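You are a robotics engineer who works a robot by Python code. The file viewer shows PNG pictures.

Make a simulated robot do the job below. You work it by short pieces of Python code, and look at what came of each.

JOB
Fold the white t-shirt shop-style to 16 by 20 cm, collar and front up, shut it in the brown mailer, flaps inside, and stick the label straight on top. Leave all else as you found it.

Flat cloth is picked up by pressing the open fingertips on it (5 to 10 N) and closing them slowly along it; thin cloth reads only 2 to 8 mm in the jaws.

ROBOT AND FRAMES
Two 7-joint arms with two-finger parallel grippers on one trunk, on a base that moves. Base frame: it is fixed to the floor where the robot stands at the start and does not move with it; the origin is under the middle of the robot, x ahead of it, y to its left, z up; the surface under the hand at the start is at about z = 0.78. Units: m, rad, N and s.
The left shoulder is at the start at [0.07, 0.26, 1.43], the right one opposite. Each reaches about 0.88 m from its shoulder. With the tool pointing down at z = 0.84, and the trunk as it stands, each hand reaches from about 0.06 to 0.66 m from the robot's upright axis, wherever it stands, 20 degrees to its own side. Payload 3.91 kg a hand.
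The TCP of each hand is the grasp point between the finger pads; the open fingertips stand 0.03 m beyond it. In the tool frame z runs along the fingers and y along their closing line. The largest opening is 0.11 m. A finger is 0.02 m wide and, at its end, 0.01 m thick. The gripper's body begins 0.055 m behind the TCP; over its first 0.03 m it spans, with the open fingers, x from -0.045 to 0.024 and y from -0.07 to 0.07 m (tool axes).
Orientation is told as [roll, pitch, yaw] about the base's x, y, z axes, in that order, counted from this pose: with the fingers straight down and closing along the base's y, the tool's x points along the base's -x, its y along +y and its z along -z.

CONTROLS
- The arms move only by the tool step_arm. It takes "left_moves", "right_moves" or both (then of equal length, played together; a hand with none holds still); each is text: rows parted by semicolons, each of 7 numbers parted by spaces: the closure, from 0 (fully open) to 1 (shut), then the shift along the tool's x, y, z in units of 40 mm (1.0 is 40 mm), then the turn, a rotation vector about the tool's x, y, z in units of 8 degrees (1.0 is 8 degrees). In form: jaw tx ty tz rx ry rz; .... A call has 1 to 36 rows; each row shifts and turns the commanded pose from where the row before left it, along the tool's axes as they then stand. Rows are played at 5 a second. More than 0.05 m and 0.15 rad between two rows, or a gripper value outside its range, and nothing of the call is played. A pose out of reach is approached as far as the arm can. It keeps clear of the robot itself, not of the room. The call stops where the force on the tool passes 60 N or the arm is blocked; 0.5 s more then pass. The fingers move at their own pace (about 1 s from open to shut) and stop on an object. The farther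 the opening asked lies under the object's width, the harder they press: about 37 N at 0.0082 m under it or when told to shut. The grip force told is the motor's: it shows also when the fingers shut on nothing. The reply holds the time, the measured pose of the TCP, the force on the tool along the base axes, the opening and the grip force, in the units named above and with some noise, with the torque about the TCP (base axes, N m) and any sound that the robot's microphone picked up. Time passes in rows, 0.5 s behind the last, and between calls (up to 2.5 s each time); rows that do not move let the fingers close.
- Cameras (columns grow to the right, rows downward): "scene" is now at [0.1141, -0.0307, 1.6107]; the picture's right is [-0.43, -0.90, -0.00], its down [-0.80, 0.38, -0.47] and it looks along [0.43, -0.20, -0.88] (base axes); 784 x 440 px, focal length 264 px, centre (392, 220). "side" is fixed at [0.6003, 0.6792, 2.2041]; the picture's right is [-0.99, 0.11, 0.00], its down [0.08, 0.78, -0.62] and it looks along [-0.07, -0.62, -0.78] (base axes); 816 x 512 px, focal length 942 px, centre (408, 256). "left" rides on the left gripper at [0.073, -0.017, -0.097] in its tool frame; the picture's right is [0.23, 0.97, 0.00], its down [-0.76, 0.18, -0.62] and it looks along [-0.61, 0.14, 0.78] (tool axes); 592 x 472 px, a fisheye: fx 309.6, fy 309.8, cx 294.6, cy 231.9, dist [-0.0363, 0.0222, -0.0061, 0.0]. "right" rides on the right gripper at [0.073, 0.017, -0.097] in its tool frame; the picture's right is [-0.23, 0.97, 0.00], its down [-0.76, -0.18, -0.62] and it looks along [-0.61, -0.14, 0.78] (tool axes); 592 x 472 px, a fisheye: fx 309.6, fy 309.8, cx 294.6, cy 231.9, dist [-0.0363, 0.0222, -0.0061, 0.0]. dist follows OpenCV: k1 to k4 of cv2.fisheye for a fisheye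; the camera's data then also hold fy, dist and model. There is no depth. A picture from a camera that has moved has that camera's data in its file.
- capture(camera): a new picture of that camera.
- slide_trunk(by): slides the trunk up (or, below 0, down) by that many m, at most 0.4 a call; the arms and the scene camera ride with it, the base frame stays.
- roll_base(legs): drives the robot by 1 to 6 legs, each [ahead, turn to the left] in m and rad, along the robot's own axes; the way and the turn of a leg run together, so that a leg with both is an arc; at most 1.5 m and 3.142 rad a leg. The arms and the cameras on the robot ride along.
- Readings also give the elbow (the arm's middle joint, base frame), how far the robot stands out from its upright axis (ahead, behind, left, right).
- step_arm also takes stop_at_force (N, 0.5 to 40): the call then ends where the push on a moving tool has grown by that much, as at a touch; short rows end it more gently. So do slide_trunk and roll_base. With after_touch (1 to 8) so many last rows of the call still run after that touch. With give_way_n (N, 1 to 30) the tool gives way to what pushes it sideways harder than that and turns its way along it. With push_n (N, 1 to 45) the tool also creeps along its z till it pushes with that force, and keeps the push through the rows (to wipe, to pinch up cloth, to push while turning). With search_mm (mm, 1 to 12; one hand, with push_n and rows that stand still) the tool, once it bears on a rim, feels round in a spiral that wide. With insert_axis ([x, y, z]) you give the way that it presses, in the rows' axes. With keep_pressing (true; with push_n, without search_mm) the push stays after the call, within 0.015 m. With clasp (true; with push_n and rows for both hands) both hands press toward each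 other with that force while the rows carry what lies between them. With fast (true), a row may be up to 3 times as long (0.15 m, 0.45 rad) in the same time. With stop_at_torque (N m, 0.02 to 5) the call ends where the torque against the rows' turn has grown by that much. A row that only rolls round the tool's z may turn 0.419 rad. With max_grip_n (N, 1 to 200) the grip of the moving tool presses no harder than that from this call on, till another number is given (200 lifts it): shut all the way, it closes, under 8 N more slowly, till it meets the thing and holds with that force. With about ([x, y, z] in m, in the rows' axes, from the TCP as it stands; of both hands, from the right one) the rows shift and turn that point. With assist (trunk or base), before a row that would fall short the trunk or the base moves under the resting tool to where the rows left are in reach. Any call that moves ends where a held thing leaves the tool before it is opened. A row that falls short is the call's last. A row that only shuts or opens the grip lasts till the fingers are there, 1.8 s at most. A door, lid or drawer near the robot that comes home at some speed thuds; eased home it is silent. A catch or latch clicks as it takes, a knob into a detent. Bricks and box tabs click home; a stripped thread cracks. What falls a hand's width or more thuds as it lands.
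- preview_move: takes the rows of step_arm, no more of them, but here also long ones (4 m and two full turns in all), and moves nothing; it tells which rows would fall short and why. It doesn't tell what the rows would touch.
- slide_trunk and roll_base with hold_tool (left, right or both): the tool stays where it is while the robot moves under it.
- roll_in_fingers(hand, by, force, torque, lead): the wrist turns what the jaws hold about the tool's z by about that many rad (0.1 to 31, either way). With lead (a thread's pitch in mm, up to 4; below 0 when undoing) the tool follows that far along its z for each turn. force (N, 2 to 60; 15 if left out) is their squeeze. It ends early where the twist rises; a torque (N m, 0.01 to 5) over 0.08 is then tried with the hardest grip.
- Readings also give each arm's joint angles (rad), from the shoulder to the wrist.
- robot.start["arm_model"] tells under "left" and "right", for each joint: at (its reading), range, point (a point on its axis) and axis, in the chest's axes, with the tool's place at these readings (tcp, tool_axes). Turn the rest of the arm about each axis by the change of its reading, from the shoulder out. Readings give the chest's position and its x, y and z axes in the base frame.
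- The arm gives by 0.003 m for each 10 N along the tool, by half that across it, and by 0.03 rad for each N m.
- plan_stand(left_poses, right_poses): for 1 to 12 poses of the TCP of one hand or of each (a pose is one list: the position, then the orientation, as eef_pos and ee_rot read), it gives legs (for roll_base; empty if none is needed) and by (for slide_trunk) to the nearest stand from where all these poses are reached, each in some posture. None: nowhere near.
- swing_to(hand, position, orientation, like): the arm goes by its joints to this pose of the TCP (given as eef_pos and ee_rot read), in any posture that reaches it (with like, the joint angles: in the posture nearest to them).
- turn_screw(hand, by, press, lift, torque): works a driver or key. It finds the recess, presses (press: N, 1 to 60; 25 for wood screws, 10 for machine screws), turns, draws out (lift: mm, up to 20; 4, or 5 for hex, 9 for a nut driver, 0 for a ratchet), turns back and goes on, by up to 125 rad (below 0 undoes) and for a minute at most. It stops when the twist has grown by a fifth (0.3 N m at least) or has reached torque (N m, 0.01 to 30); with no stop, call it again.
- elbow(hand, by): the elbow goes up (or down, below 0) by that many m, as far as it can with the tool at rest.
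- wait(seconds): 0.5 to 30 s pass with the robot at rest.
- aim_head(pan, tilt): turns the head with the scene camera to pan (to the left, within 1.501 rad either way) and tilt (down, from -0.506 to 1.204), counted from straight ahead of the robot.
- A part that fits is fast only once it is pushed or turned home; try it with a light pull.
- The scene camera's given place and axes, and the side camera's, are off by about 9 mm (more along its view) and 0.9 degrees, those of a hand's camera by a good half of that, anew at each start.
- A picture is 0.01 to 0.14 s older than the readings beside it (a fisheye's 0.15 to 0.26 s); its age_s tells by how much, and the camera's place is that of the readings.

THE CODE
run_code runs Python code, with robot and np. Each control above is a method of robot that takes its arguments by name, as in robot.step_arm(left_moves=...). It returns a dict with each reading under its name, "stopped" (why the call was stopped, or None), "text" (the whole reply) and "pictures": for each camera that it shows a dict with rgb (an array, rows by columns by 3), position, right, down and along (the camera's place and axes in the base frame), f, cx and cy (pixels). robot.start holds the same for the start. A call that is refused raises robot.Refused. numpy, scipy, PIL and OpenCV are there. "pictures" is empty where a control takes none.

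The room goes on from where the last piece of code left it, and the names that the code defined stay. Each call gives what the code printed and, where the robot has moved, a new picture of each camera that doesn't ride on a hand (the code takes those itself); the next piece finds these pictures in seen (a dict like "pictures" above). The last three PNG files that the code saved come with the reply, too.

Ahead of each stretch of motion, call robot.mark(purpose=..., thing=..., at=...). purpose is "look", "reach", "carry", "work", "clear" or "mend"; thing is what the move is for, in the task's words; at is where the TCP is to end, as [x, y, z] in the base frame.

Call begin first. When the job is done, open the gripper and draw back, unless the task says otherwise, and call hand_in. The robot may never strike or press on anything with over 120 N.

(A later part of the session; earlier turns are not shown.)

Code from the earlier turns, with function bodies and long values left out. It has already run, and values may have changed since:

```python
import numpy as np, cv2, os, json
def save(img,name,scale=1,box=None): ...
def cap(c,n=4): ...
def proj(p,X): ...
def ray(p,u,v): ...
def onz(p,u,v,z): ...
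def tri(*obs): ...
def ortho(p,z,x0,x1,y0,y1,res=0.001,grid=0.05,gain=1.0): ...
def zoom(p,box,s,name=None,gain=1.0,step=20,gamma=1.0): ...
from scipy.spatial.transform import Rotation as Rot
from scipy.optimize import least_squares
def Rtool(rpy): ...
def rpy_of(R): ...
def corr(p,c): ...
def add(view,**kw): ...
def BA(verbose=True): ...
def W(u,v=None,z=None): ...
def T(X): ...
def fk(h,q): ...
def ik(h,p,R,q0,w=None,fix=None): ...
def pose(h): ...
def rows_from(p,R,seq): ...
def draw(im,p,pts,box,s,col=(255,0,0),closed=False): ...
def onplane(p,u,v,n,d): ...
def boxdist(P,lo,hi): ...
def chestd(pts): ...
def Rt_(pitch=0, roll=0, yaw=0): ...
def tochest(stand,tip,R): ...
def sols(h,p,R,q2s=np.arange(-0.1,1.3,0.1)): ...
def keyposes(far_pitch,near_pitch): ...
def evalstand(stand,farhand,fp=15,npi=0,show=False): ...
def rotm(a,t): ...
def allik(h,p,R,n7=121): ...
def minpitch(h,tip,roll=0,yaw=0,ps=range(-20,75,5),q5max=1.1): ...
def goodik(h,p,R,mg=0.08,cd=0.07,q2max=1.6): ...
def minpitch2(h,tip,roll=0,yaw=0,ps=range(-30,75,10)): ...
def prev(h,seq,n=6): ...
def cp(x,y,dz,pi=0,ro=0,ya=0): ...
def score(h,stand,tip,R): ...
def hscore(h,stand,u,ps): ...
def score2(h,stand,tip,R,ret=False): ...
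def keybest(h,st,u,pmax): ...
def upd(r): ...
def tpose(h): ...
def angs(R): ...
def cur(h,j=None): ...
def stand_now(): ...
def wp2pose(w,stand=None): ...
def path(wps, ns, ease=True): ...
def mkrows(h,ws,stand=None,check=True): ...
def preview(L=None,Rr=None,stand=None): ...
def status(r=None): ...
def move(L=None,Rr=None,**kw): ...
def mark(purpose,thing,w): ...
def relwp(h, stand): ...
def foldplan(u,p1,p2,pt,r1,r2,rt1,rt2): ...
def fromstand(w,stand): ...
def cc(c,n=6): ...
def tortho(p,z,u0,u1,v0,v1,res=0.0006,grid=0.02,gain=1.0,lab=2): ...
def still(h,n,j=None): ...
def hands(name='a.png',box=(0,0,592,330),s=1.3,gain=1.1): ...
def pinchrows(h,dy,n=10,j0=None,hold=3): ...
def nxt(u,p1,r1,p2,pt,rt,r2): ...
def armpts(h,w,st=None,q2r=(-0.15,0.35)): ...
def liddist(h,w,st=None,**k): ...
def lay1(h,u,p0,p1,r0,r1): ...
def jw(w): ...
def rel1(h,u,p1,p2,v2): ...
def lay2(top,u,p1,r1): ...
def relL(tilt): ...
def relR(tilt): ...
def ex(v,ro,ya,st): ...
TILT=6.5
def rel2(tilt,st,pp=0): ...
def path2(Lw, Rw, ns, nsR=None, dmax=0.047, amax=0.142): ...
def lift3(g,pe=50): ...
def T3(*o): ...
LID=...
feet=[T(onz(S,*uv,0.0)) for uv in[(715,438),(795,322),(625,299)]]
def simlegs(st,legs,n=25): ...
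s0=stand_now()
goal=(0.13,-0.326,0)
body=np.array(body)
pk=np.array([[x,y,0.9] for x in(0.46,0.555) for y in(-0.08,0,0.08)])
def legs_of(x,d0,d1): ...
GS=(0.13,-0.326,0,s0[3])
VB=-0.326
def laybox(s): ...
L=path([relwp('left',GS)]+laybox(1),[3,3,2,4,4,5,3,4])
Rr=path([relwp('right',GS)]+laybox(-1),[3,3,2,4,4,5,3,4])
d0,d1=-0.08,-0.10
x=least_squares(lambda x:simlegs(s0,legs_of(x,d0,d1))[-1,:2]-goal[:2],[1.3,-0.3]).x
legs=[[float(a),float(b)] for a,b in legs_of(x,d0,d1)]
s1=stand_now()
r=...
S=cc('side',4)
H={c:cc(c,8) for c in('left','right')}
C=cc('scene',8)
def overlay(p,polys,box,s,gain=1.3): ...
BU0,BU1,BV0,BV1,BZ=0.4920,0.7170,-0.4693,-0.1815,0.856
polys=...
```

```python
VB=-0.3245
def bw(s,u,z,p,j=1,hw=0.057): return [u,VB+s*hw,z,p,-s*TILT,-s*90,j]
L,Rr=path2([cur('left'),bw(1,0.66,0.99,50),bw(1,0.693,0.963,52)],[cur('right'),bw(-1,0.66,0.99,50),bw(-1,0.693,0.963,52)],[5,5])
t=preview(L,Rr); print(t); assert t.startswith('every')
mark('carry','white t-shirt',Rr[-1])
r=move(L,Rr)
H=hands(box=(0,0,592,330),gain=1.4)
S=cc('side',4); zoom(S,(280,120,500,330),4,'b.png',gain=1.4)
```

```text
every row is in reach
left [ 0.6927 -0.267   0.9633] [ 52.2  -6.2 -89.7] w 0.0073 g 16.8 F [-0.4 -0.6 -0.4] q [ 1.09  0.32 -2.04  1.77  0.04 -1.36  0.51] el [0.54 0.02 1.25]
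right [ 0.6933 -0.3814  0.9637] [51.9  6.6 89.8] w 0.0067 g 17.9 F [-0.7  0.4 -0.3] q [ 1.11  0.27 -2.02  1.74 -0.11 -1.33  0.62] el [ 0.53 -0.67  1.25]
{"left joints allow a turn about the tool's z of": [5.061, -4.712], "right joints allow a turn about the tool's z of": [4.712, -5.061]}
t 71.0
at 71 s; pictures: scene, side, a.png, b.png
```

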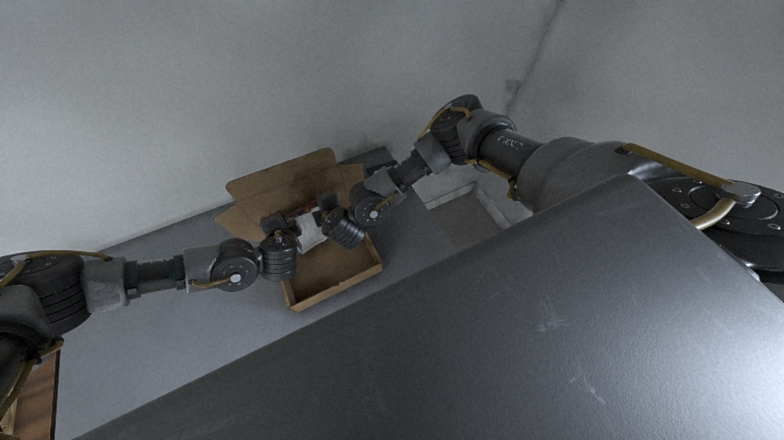

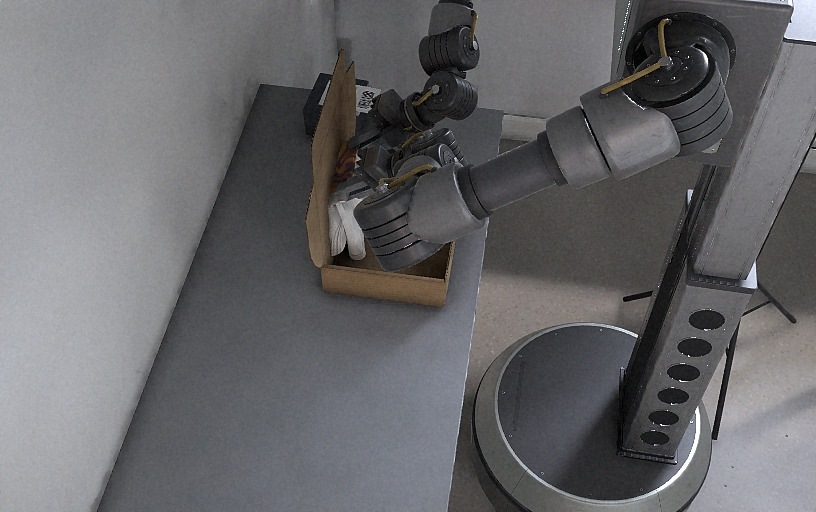

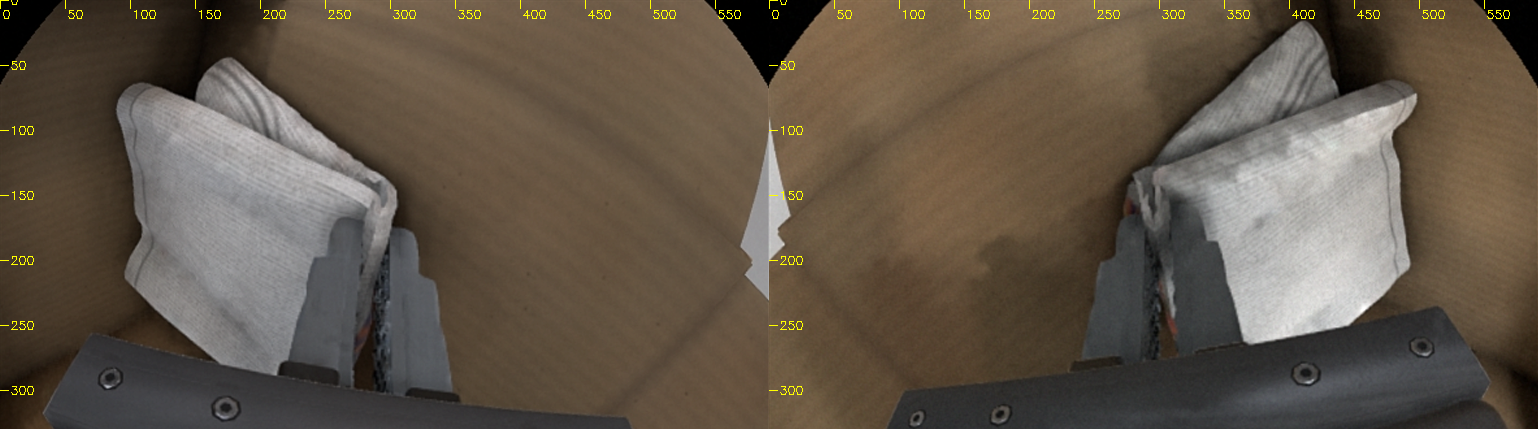

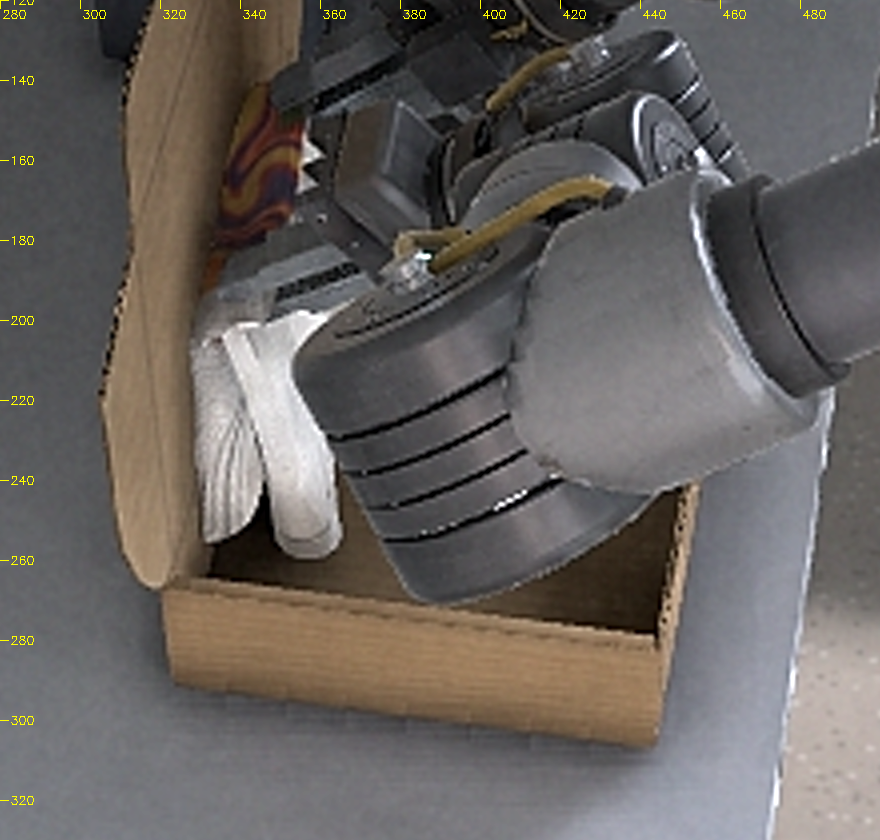

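```python
print('hem L',T3((S,357,259),(H['left'],108,64)),T3((S,364,253),(H['left'],91,80)))
print('collar L',T3((S,332,255),(H['left'],175,45)))
print('hem R',T3((H['left'],97,212),(H['right'],482,63)),T3((H['left'],97,212),(H['right'],497,72)))
print('hem L',T3((H['left'],91,80),(H['right'],492,205)))
```

```text
hem L (array([ 0.667, -0.25 ,  0.803]), array([0.0019, 0.0019])) (array([ 0.654, -0.259,  0.812]), array([0.0001, 0.0001]))
collar L (array([ 0.709, -0.233,  0.828]), array([0.0013, 0.0013]))
hem R (array([ 0.664, -0.393,  0.799]), array([0.0056, 0.0056])) (array([ 0.657, -0.389,  0.802]), array([0.0002, 0.0002]))
hem L (array([ 0.656, -0.262,  0.802]), array([0.0005, 0.0005]))
at 71 s; pictures: none, as the robot has not moved
```

```python
K=[(0.688,0.946,52),(0.645,0.943,49),(0.60,0.927,43),(0.556,0.882,30),(0.537,0.833,16),(0.533,0.806,8)]
L,Rr=path2([cur('left')]+[bw(1,*k) for k in K],[cur('right')]+[bw(-1,*k) for k in K],[3,3,3,4,4,3])
t=preview(L,Rr); print(t); assert t.startswith('every')
mark('carry','white t-shirt',Rr[-1])
r=move(L,Rr)
H=hands(box=(0,0,592,330),gain=1.4)
S=cc('side',4); zoom(S,(280,120,500,330),4,'b.png',gain=1.4)
C=cc('scene',6); zoom(C,(240,180,400,330),6,'c.png',gain=1.4)
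```

```text
every row is in reach
left [ 0.5325 -0.2678  0.8069] [  7.8  -6.7 -90.1] w 0.0072 g 16.4 F [-0.2 -0.3  0.4] q [ 0.19  0.14 -0.64  1.51 -0.95 -1.28  0.04] el [ 0.31 -0.03  1.06]
right [ 0.5323 -0.3821  0.8054] [ 8.   6.5 90.3] w 0.0064 g 17.0 F [-0.   0.4  0.6] q [ 0.37  0.19 -0.92  1.45 -1.04 -1.14  0.35] el [ 0.36 -0.64  1.09]
{"left joints allow a turn about the tool's z of": [4.538, -3.316], "right joints allow a turn about the tool's z of": [3.84, -4.538]}
t 75.5
at 75 s; pictures: scene, side, a.png, b.png, c.png
```

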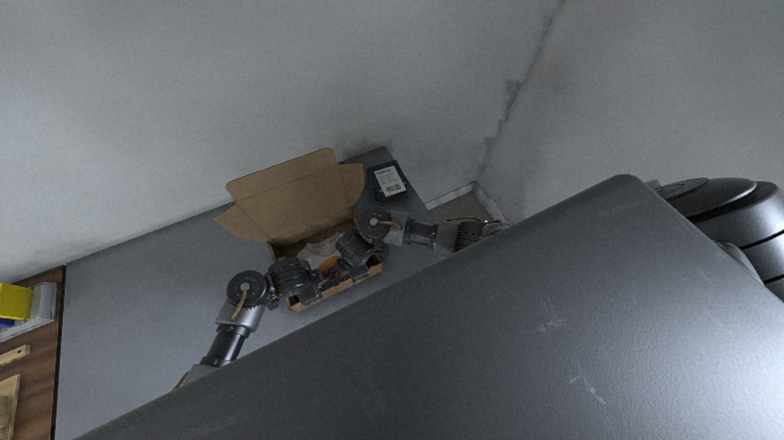

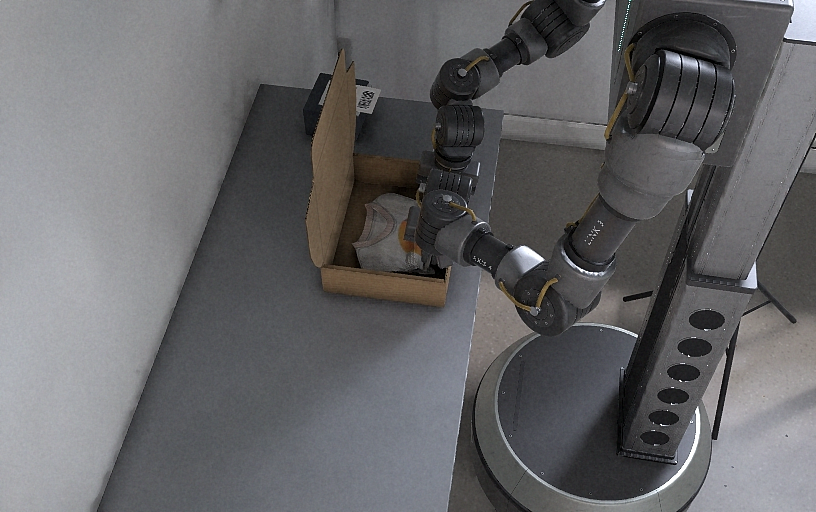

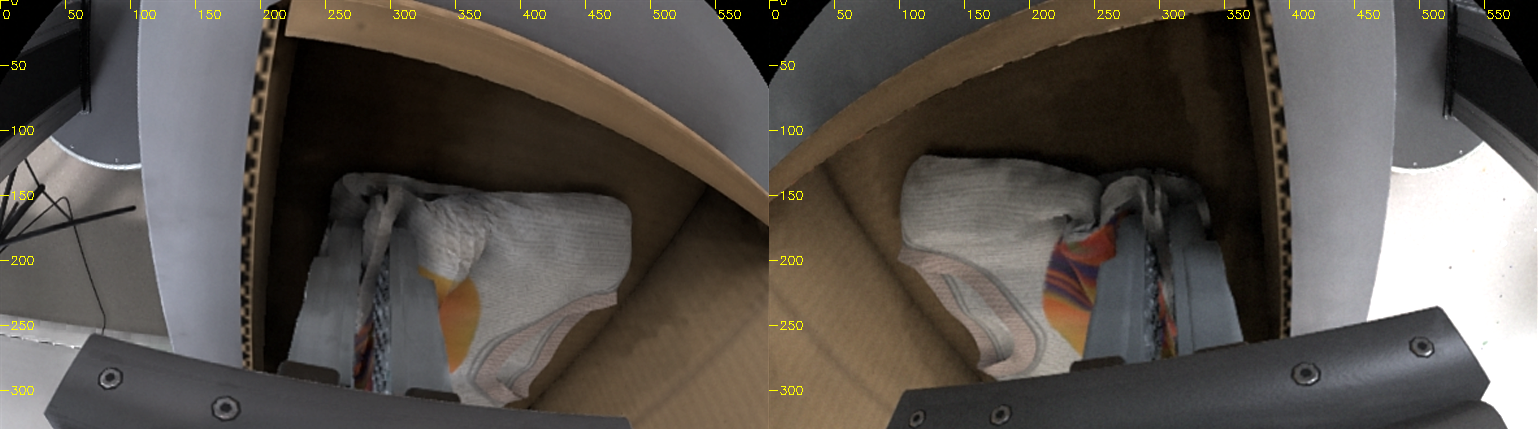

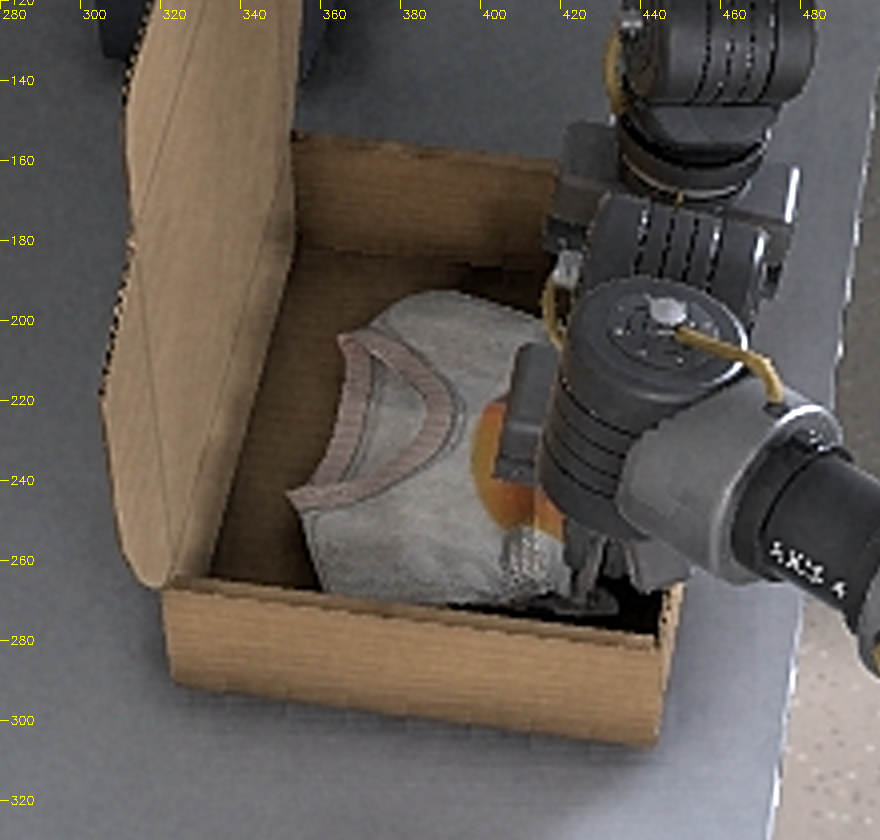

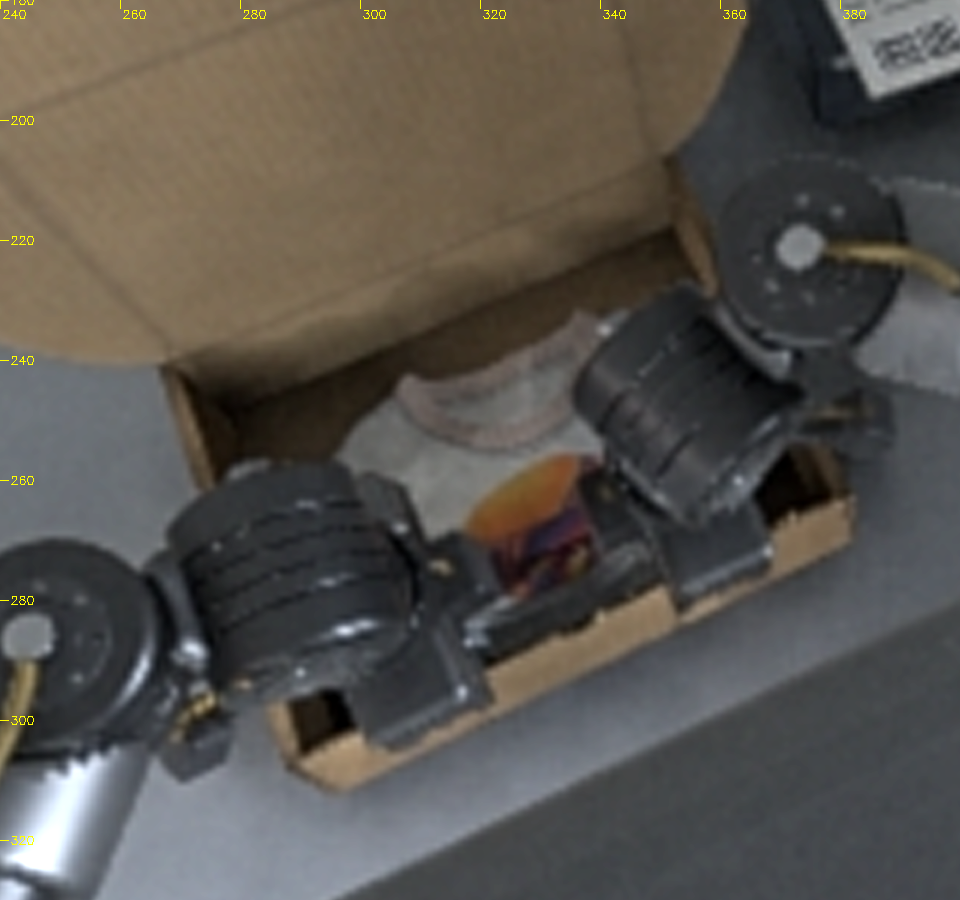

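```python
H={c:cc(c,8) for c in('left','right')}; S=cc('side',8); C=cc('scene',8)
print('colL',T3((S,351.5,243),(C,307,242.5),(H['left'],474,224)))
print('colR',T3((S,364.5,203.5),(C,336.5,232),(H['right'],99,198)))
save(np.hstack([tortho(p,0.803,0.48,0.73,-0.45,-0.20,res=0.0006,gain=g) for p,g in((S,1.4),(H['left'],1.8),(H['right'],1.8))]),'a.png')
save(np.hstack([zoom(H['left'],(230,110,510,330),2.7,gain=2.0),zoom(H['right'],(80,100,360,320),2.7,gain=2.0)]),'b.png')
```

```text
colL (array([ 0.685, -0.287,  0.794]), array([0.004 , 0.0018, 0.0041]))
colR (array([ 0.677, -0.389,  0.799]), array([0.0014, 0.0016, 0.0005]))
at 75 s; pictures: a.png, b.png
```

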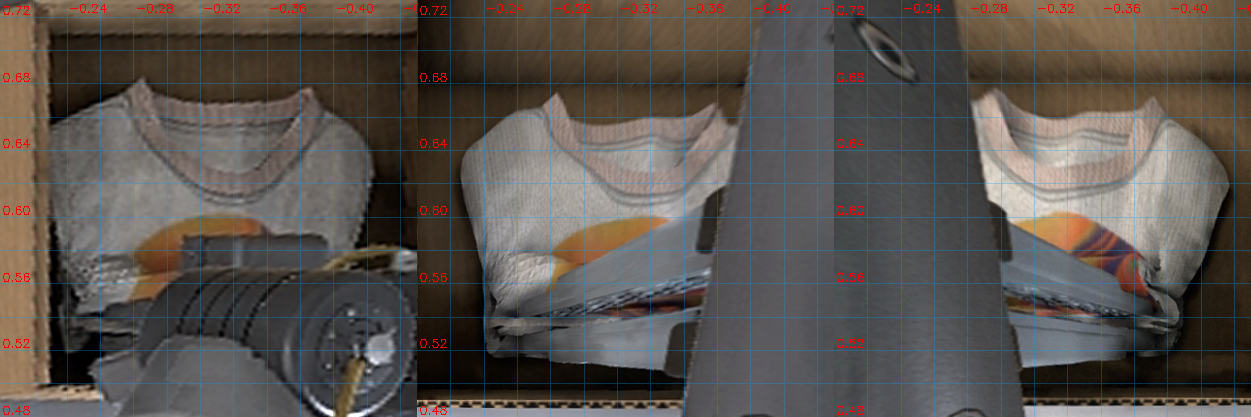

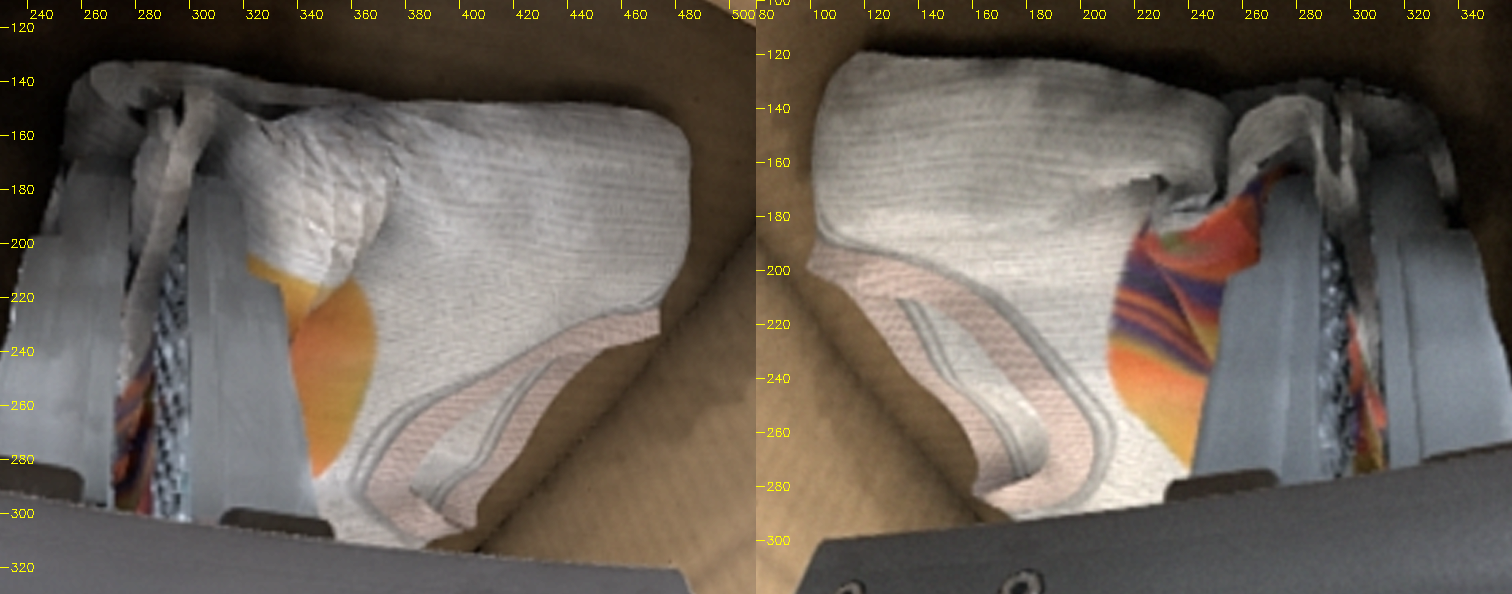

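```python
def relb(s): return [cur('left' if s>0 else 'right'),bw(s,0.528,0.808,3,jw(0.018)),bw(s,0.518,0.818,-4,jw(0.018)),bw(s,0.52,0.865,3,jw(0.018)),bw(s,0.61,0.89,22,jw(0.018),hw=0.105)]
L,Rr=path2(relb(1),relb(-1),[3,3,4,6])
t=preview(L,Rr); print(t); assert t.startswith('every')
mark('clear','white t-shirt',Rr[-1])
r=move(L,Rr)
H={c:cc(c,8) for c in('left','right')}; S=cc('side',8); C=cc('scene',8)
save(np.hstack([tortho(p,0.803,0.48,0.73,-0.45,-0.20,res=0.0006,gain=g) for p,g in((S,1.4),(C,1.4),(H['left'],1.6),(H['right'],1.6))]),'a.png')
save(np.hstack([zoom(H[c],(0,0,592,330),1.4,gain=1.6,step=50) for c in('left','right')]),'b.png')
zoom(S,(280,120,500,330),4,'c.png',gain=1.4)
```

```text
every row is in reach
left [ 0.6103 -0.219   0.8898] [ 22.   -6.3 -90.1] w 0.0182 g 0.1 F [-0.5 -0.2 -0.2] q [ 0.08  0.14 -0.44  1.79 -0.44 -1.4  -0.62] el [ 0.27 -0.03  1.06]
right [ 0.61   -0.4297  0.8897] [21.8  6.4 89.9] w 0.0185 g 0.2 F [ 0.3  0.1 -0.2] q [ 0.79  0.4  -1.41  1.7  -1.03 -1.    0.86] el [ 0.46 -0.71  1.18]
{"left joints allow a turn about the tool's z of": [4.538, -2.793], "right joints allow a turn about the tool's z of": [4.887, -4.538]}
t 79.9
at 80 s; pictures: scene, side, a.png, b.png, c.png
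```

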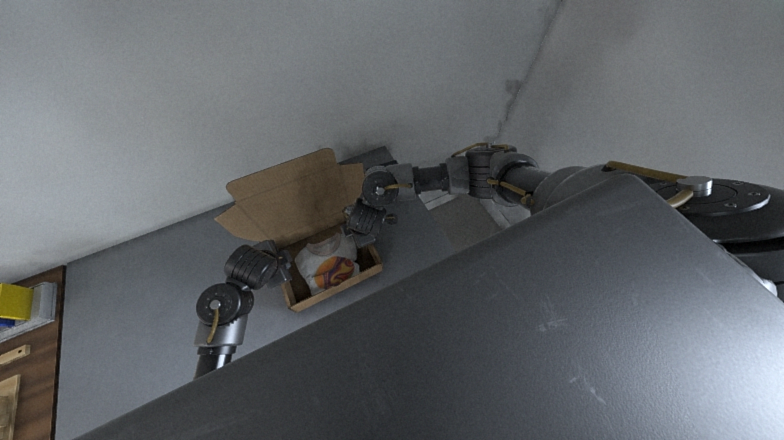

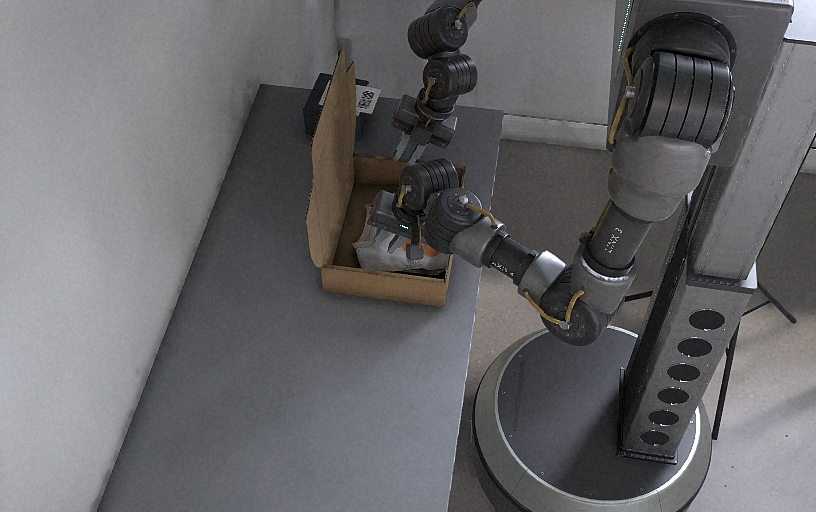

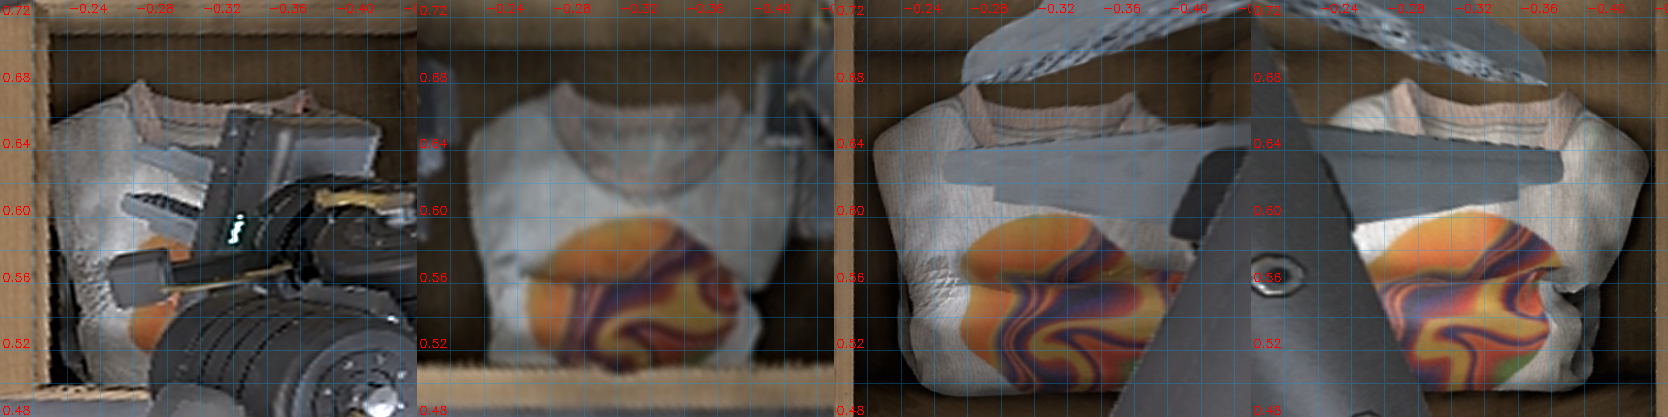

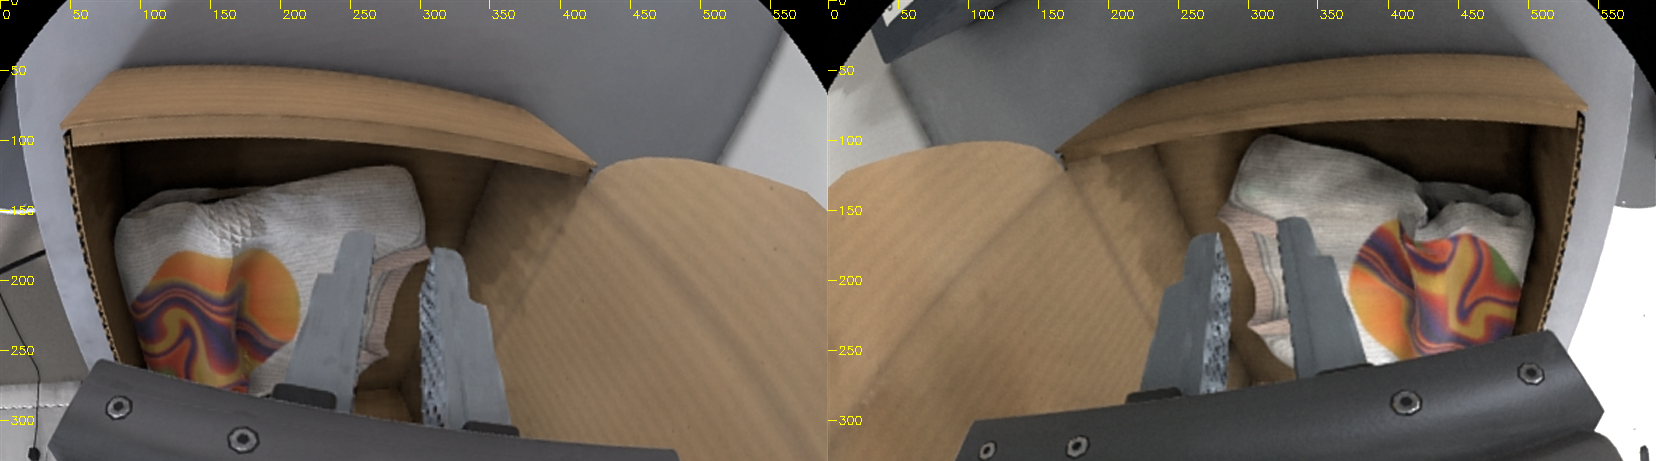

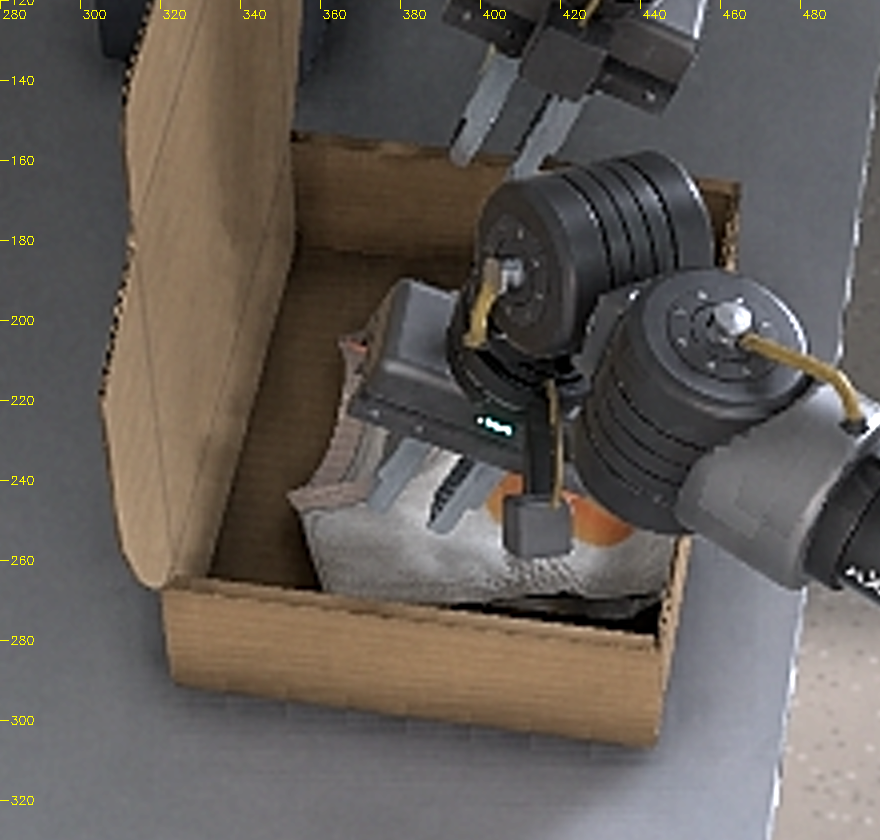

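```python
def sweep(ps,u0,u1,v0,v1,zs,res=0.001,win=11):
    us=np.arange(u1,u0,-res); vs=np.arange(v1,v0,-res); VV,UU=np.meshgrid(vs,us); cost=[]
    for z in zs:
        X=W(np.stack([UU,VV,np.full_like(UU,z)],-1)); ims=[]
        for p in ps:
            uv=proj(p,X).astype(np.float32); im=cv2.remap(cv2.GaussianBlur(p['rgb'],(0,0),0.8).astype(np.float32),uv[...,0],uv[...,1],cv2.INTER_LINEAR)
            im=np.log(im+8); ims.append(im-cv2.GaussianBlur(im,(0,0),8))
        c=sum(np.abs(a-b).sum(-1) for i,a in enumerate(ims) for b in ims[i+1:]); cost.append(cv2.blur(c,(win,win)))
    return us,vs,np.array(zs)[np.argmin(cost,0)]
def o2(p,u,v,z=0.803): return (p,*proj(p,W(u,v,z)))
X=lambda px,x0: -0.20-(px-x0)*0.0006
U=lambda py: 0.73-py*0.0006
def oo(i,px,py): return o2((S,C,H['left'],H['right'])[i],U(py),X(px,417*i))
print('L shoulder',T3(oo(1,468,143),oo(2,873,148)))
print('R shoulder',T3(oo(1,797,158),oo(3,1649,165)))
print('colL',T3(oo(0,141,79),oo(1,562,80),oo(2,973,82),oo(3,1407,78)))
print('colR',T3(oo(0,306,88),oo(1,735,92),oo(2,1133,92),oo(3,1568,88)))
print('print red spot',T3(oo(1,722,290),oo(3,1531,290)))
print('print left',T3(oo(1,526,275),oo(2,961,268)))
save(np.hstack([zoom(H['left'],(70,100,330,290),3,gain=1.9),zoom(H['right'],(260,85,520,275),3,gain=1.9)]),'a.png')
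zoom(C,(280,210,380,310),9,'b.png',gain=1.6,step=10)
```

```text
L shoulder (array([ 0.648, -0.229,  0.792]), array([0.0014, 0.0014]))
R shoulder (array([ 0.642, -0.43 ,  0.782]), array([0.0026, 0.0026]))
colL (array([ 0.685, -0.288,  0.798]), array([0.0013, 0.0011, 0.0006, 0.0018]))
colR (array([ 0.679, -0.389,  0.797]), array([0.0005, 0.0024, 0.0013, 0.0022]))
print red spot (array([ 0.553, -0.381,  0.818]), array([0.003, 0.003]))
print left (array([ 0.565, -0.267,  0.812]), array([0.0035, 0.0035]))
at 80 s; pictures: a.png, b.png
```

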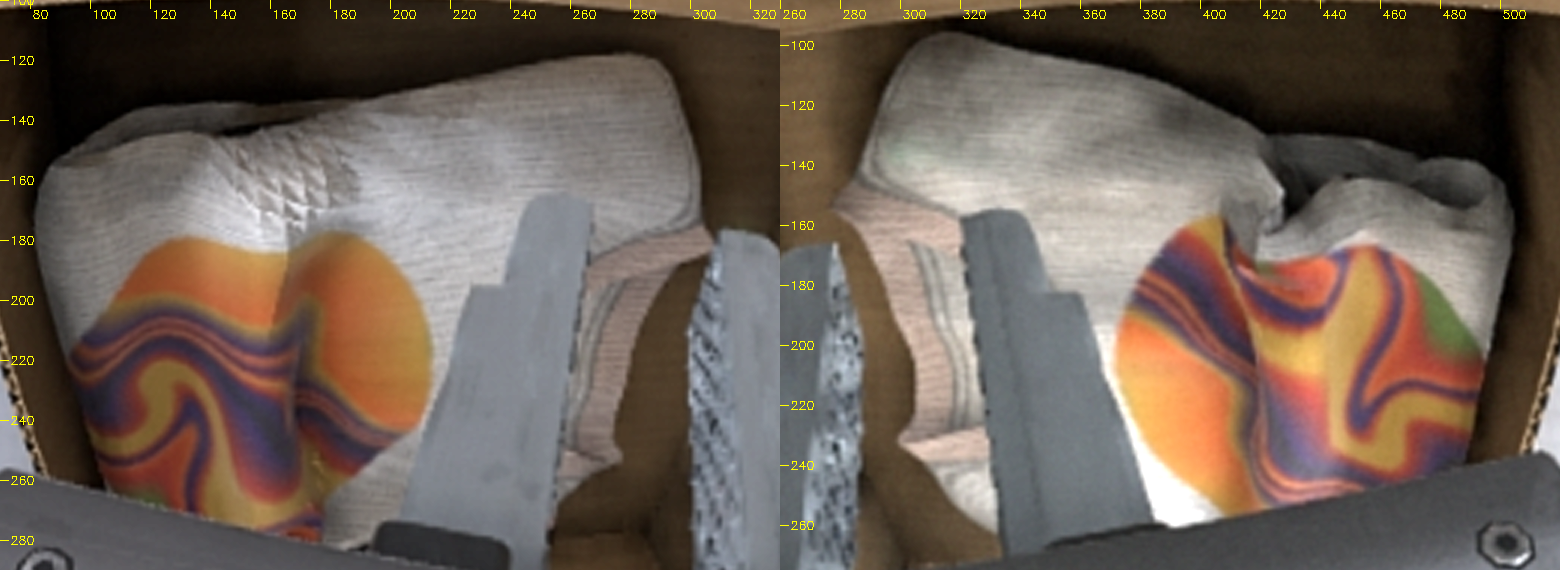

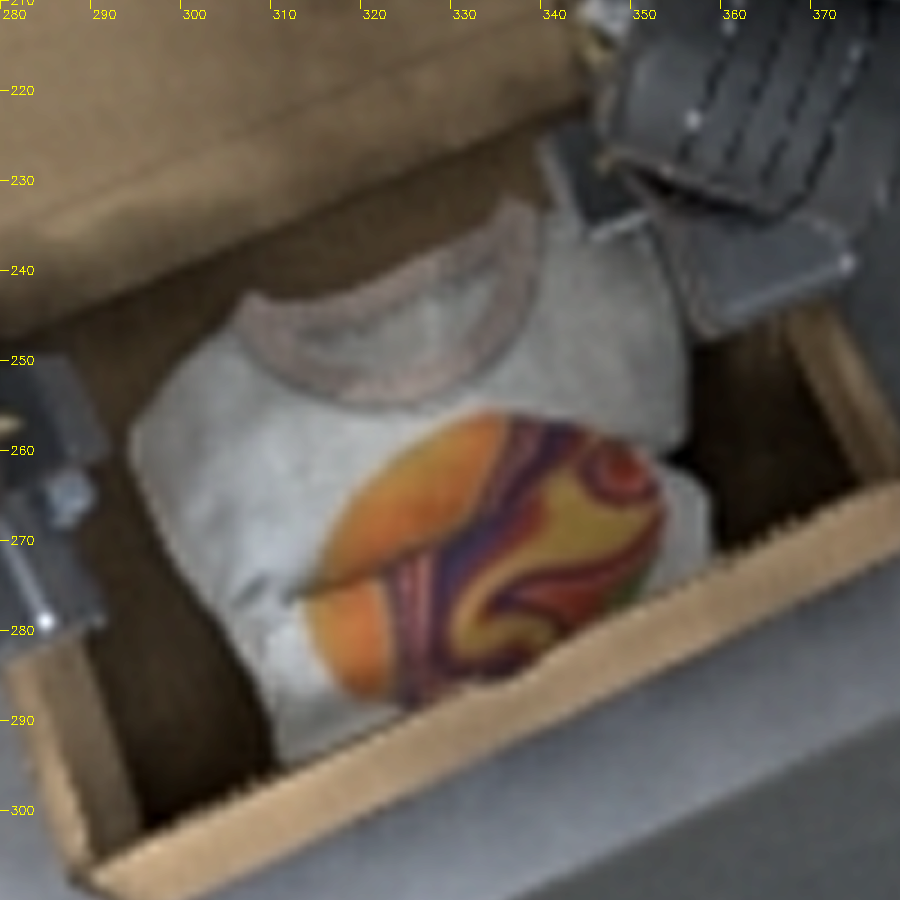

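```python
gL=np.array([0.637,-0.247,0.800,23,-5,-90,1]); gR=np.array([0.633,-0.411,0.800,23,5,90,1])
L,Rr=path2([cur('left'),(cur('left')+gL)/2+[0.005,-0.006,0,0,0,0,0.05],gL],[cur('right'),(cur('right')+gR)/2+[0.005,0.004,0,0,0,0,0.05],gR],[3,3])
dL=[gL,gL,gL+[0.017,-0.004,0,0,0,0,0],gL+[0.024,-0.023,0,0,0,0,0]]; dR=[gR,gR,gR+[0.019,0.008,0,0,0,0,0],gR+[0.028,0.030,0,0,0,0,0]]
L2,R2=path2(dL,dR,[5,4,5])
t=preview(np.r_[L,L2],np.r_[Rr,R2]); print(t); assert t.startswith('every')
mark('mend','white t-shirt',R2[-1])
r=move(L,Rr)
L2=L2-gL+cur('left'); R2=R2-gR+cur('right')
r=move(L2,R2,push_n=3.5)
def look(z=0.798):
    global H,S,C
    H={c:cc(c,8) for c in('left','right')}; S=cc('side',8); C=cc('scene',8)
    save(np.hstack([tortho(p,z,0.48,0.73,-0.45,-0.20,res=0.0006,gain=g) for p,g in((S,1.4),(C,1.4),(H['left'],1.6),(H['right'],1.6))]),'a.png')
    save(np.hstack([zoom(H[c],(0,0,592,330),1.4,gain=1.7,step=50) for c in('left','right')]),'b.png')
look()
```

```text
every row is in reach
left [ 0.6362 -0.2469  0.8005] [ 22.9  -5.  -90. ] w 0.0 g 28.7 F [0.1 0.1 0.2] q [ 0.26  0.18 -0.81  1.4  -0.16 -1.1  -0.56] el [ 0.33 -0.02  1.07]
right [ 0.6338 -0.4108  0.8007] [23.1  4.9 89.9] w 0.0 g 27.5 F [-0.1  0.2 -0.1] q [ 0.76  0.29 -1.59  1.35 -0.56 -0.88  0.52] el [ 0.46 -0.67  1.16]
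{"left joints allow a turn about the tool's z of": [4.363, -1.571], "right joints allow a turn about the tool's z of": [3.665, -4.363]}
t 81.6
left [ 0.6634 -0.2703  0.7947] [ 22.9  -5.  -90. ] w 0.0 g 29.0 F [-0.4  0.5  1. ] q [ 0.33  0.11 -0.82  1.24 -0.15 -1.06 -0.56] el [ 0.36 -0.05  1.08]
right [ 0.6645 -0.3803  0.7933] [23.1  4.9 89.9] w 0.0 g 27.7 F [-0.1 -0.7  1. ] q [ 0.77  0.17 -1.57  1.15 -0.55 -0.81  0.47] el [ 0.47 -0.63  1.16]
{"left joints allow a turn about the tool's z of": [4.363, -1.396], "right joints allow a turn about the tool's z of": [3.142, -4.363]}
t 84.9
at 85 s; pictures: scene, side, a.png, b.png
```

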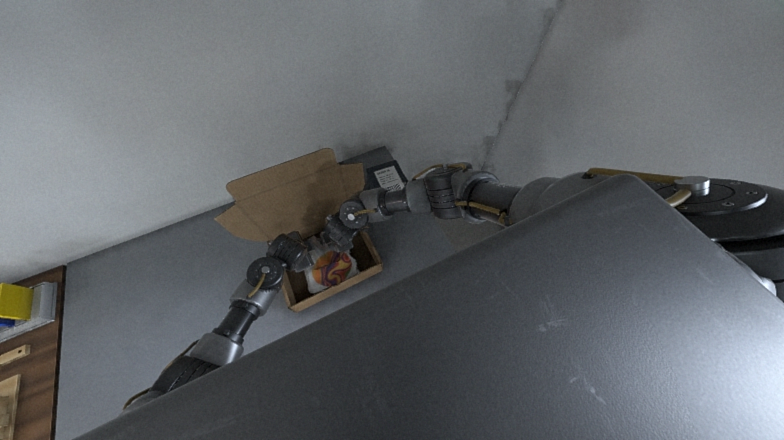

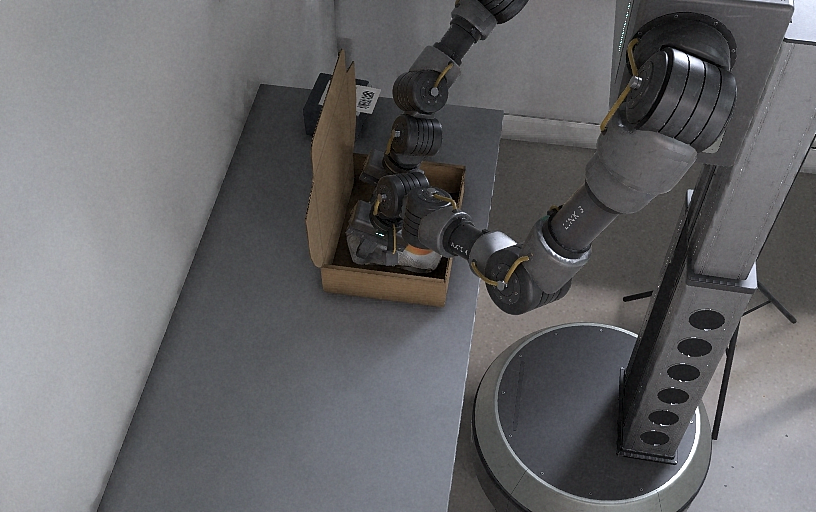

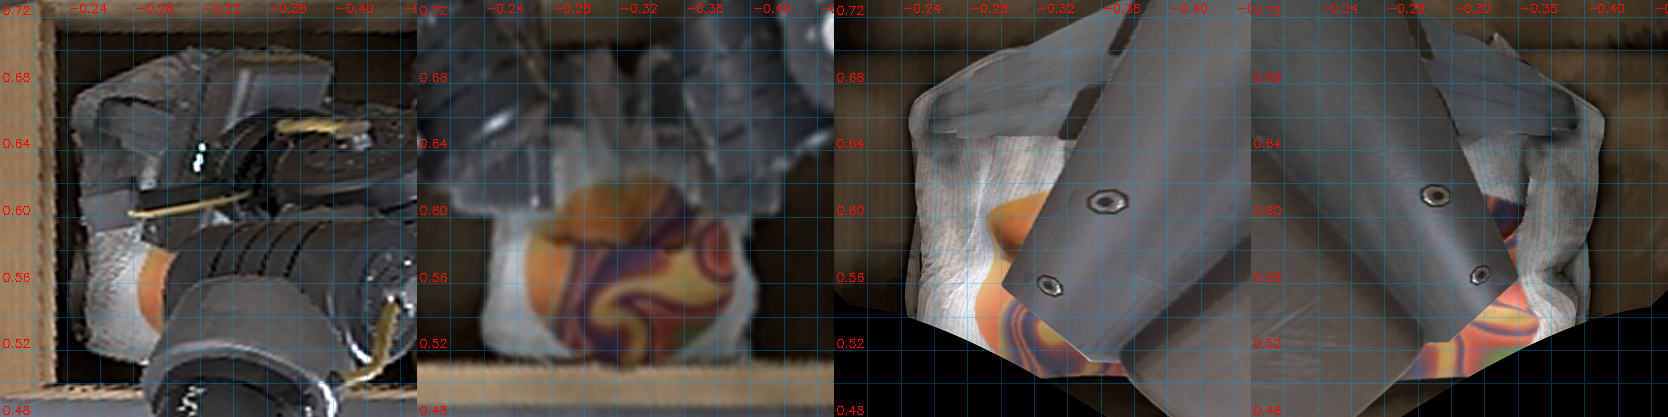

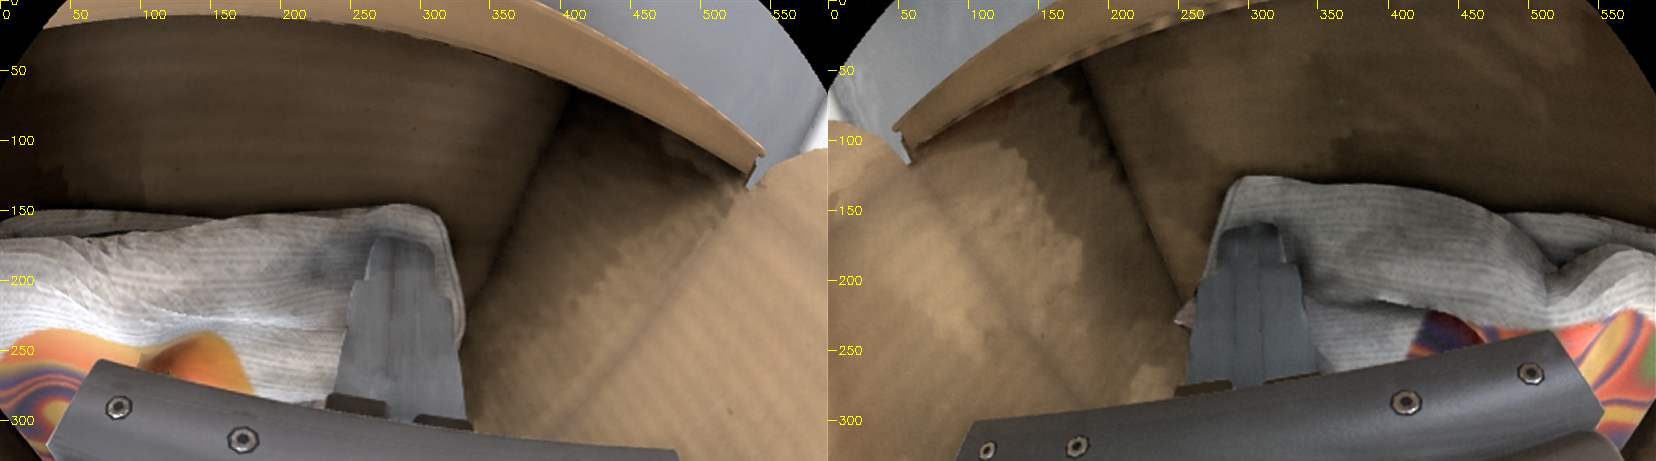

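```python
def up(s):
    a=cur('left' if s>0 else 'right'); return [a,a+[-0.01,0,0.04,0,0,0,0],bw(s,0.60,0.895,22,1,hw=0.11)]
L,Rr=path2(up(1),up(-1),[3,5])
t=preview(L,Rr); print(t); assert t.startswith('every')
mark('clear','white t-shirt',Rr[-1])
r=move(L,Rr)
look()
zoom(C,(280,210,380,310),9,'c.png',gain=1.6,step=10)
```

```text
every row is in reach
left [ 0.5998 -0.2148  0.8943] [ 21.9  -6.5 -90. ] w 0.0 g 28.7 F [-0.3 -0.1 -0.3] q [ 0.04  0.12 -0.4   1.84 -0.45 -1.42 -0.64] el [ 0.26 -0.03  1.06]
right [ 0.6004 -0.4359  0.895 ] [22.5  6.5 89.9] w 0.0 g 27.3 F [ 0.1  0.3 -0.1] q [ 0.74  0.42 -1.33  1.76 -1.07 -1.04  0.85] el [ 0.45 -0.72  1.17]
{"left joints allow a turn about the tool's z of": [4.538, -3.142], "right joints allow a turn about the tool's z of": [5.061, -4.538]}
t 87.0
at 87 s; pictures: scene, side, a.png, b.png, c.png
```

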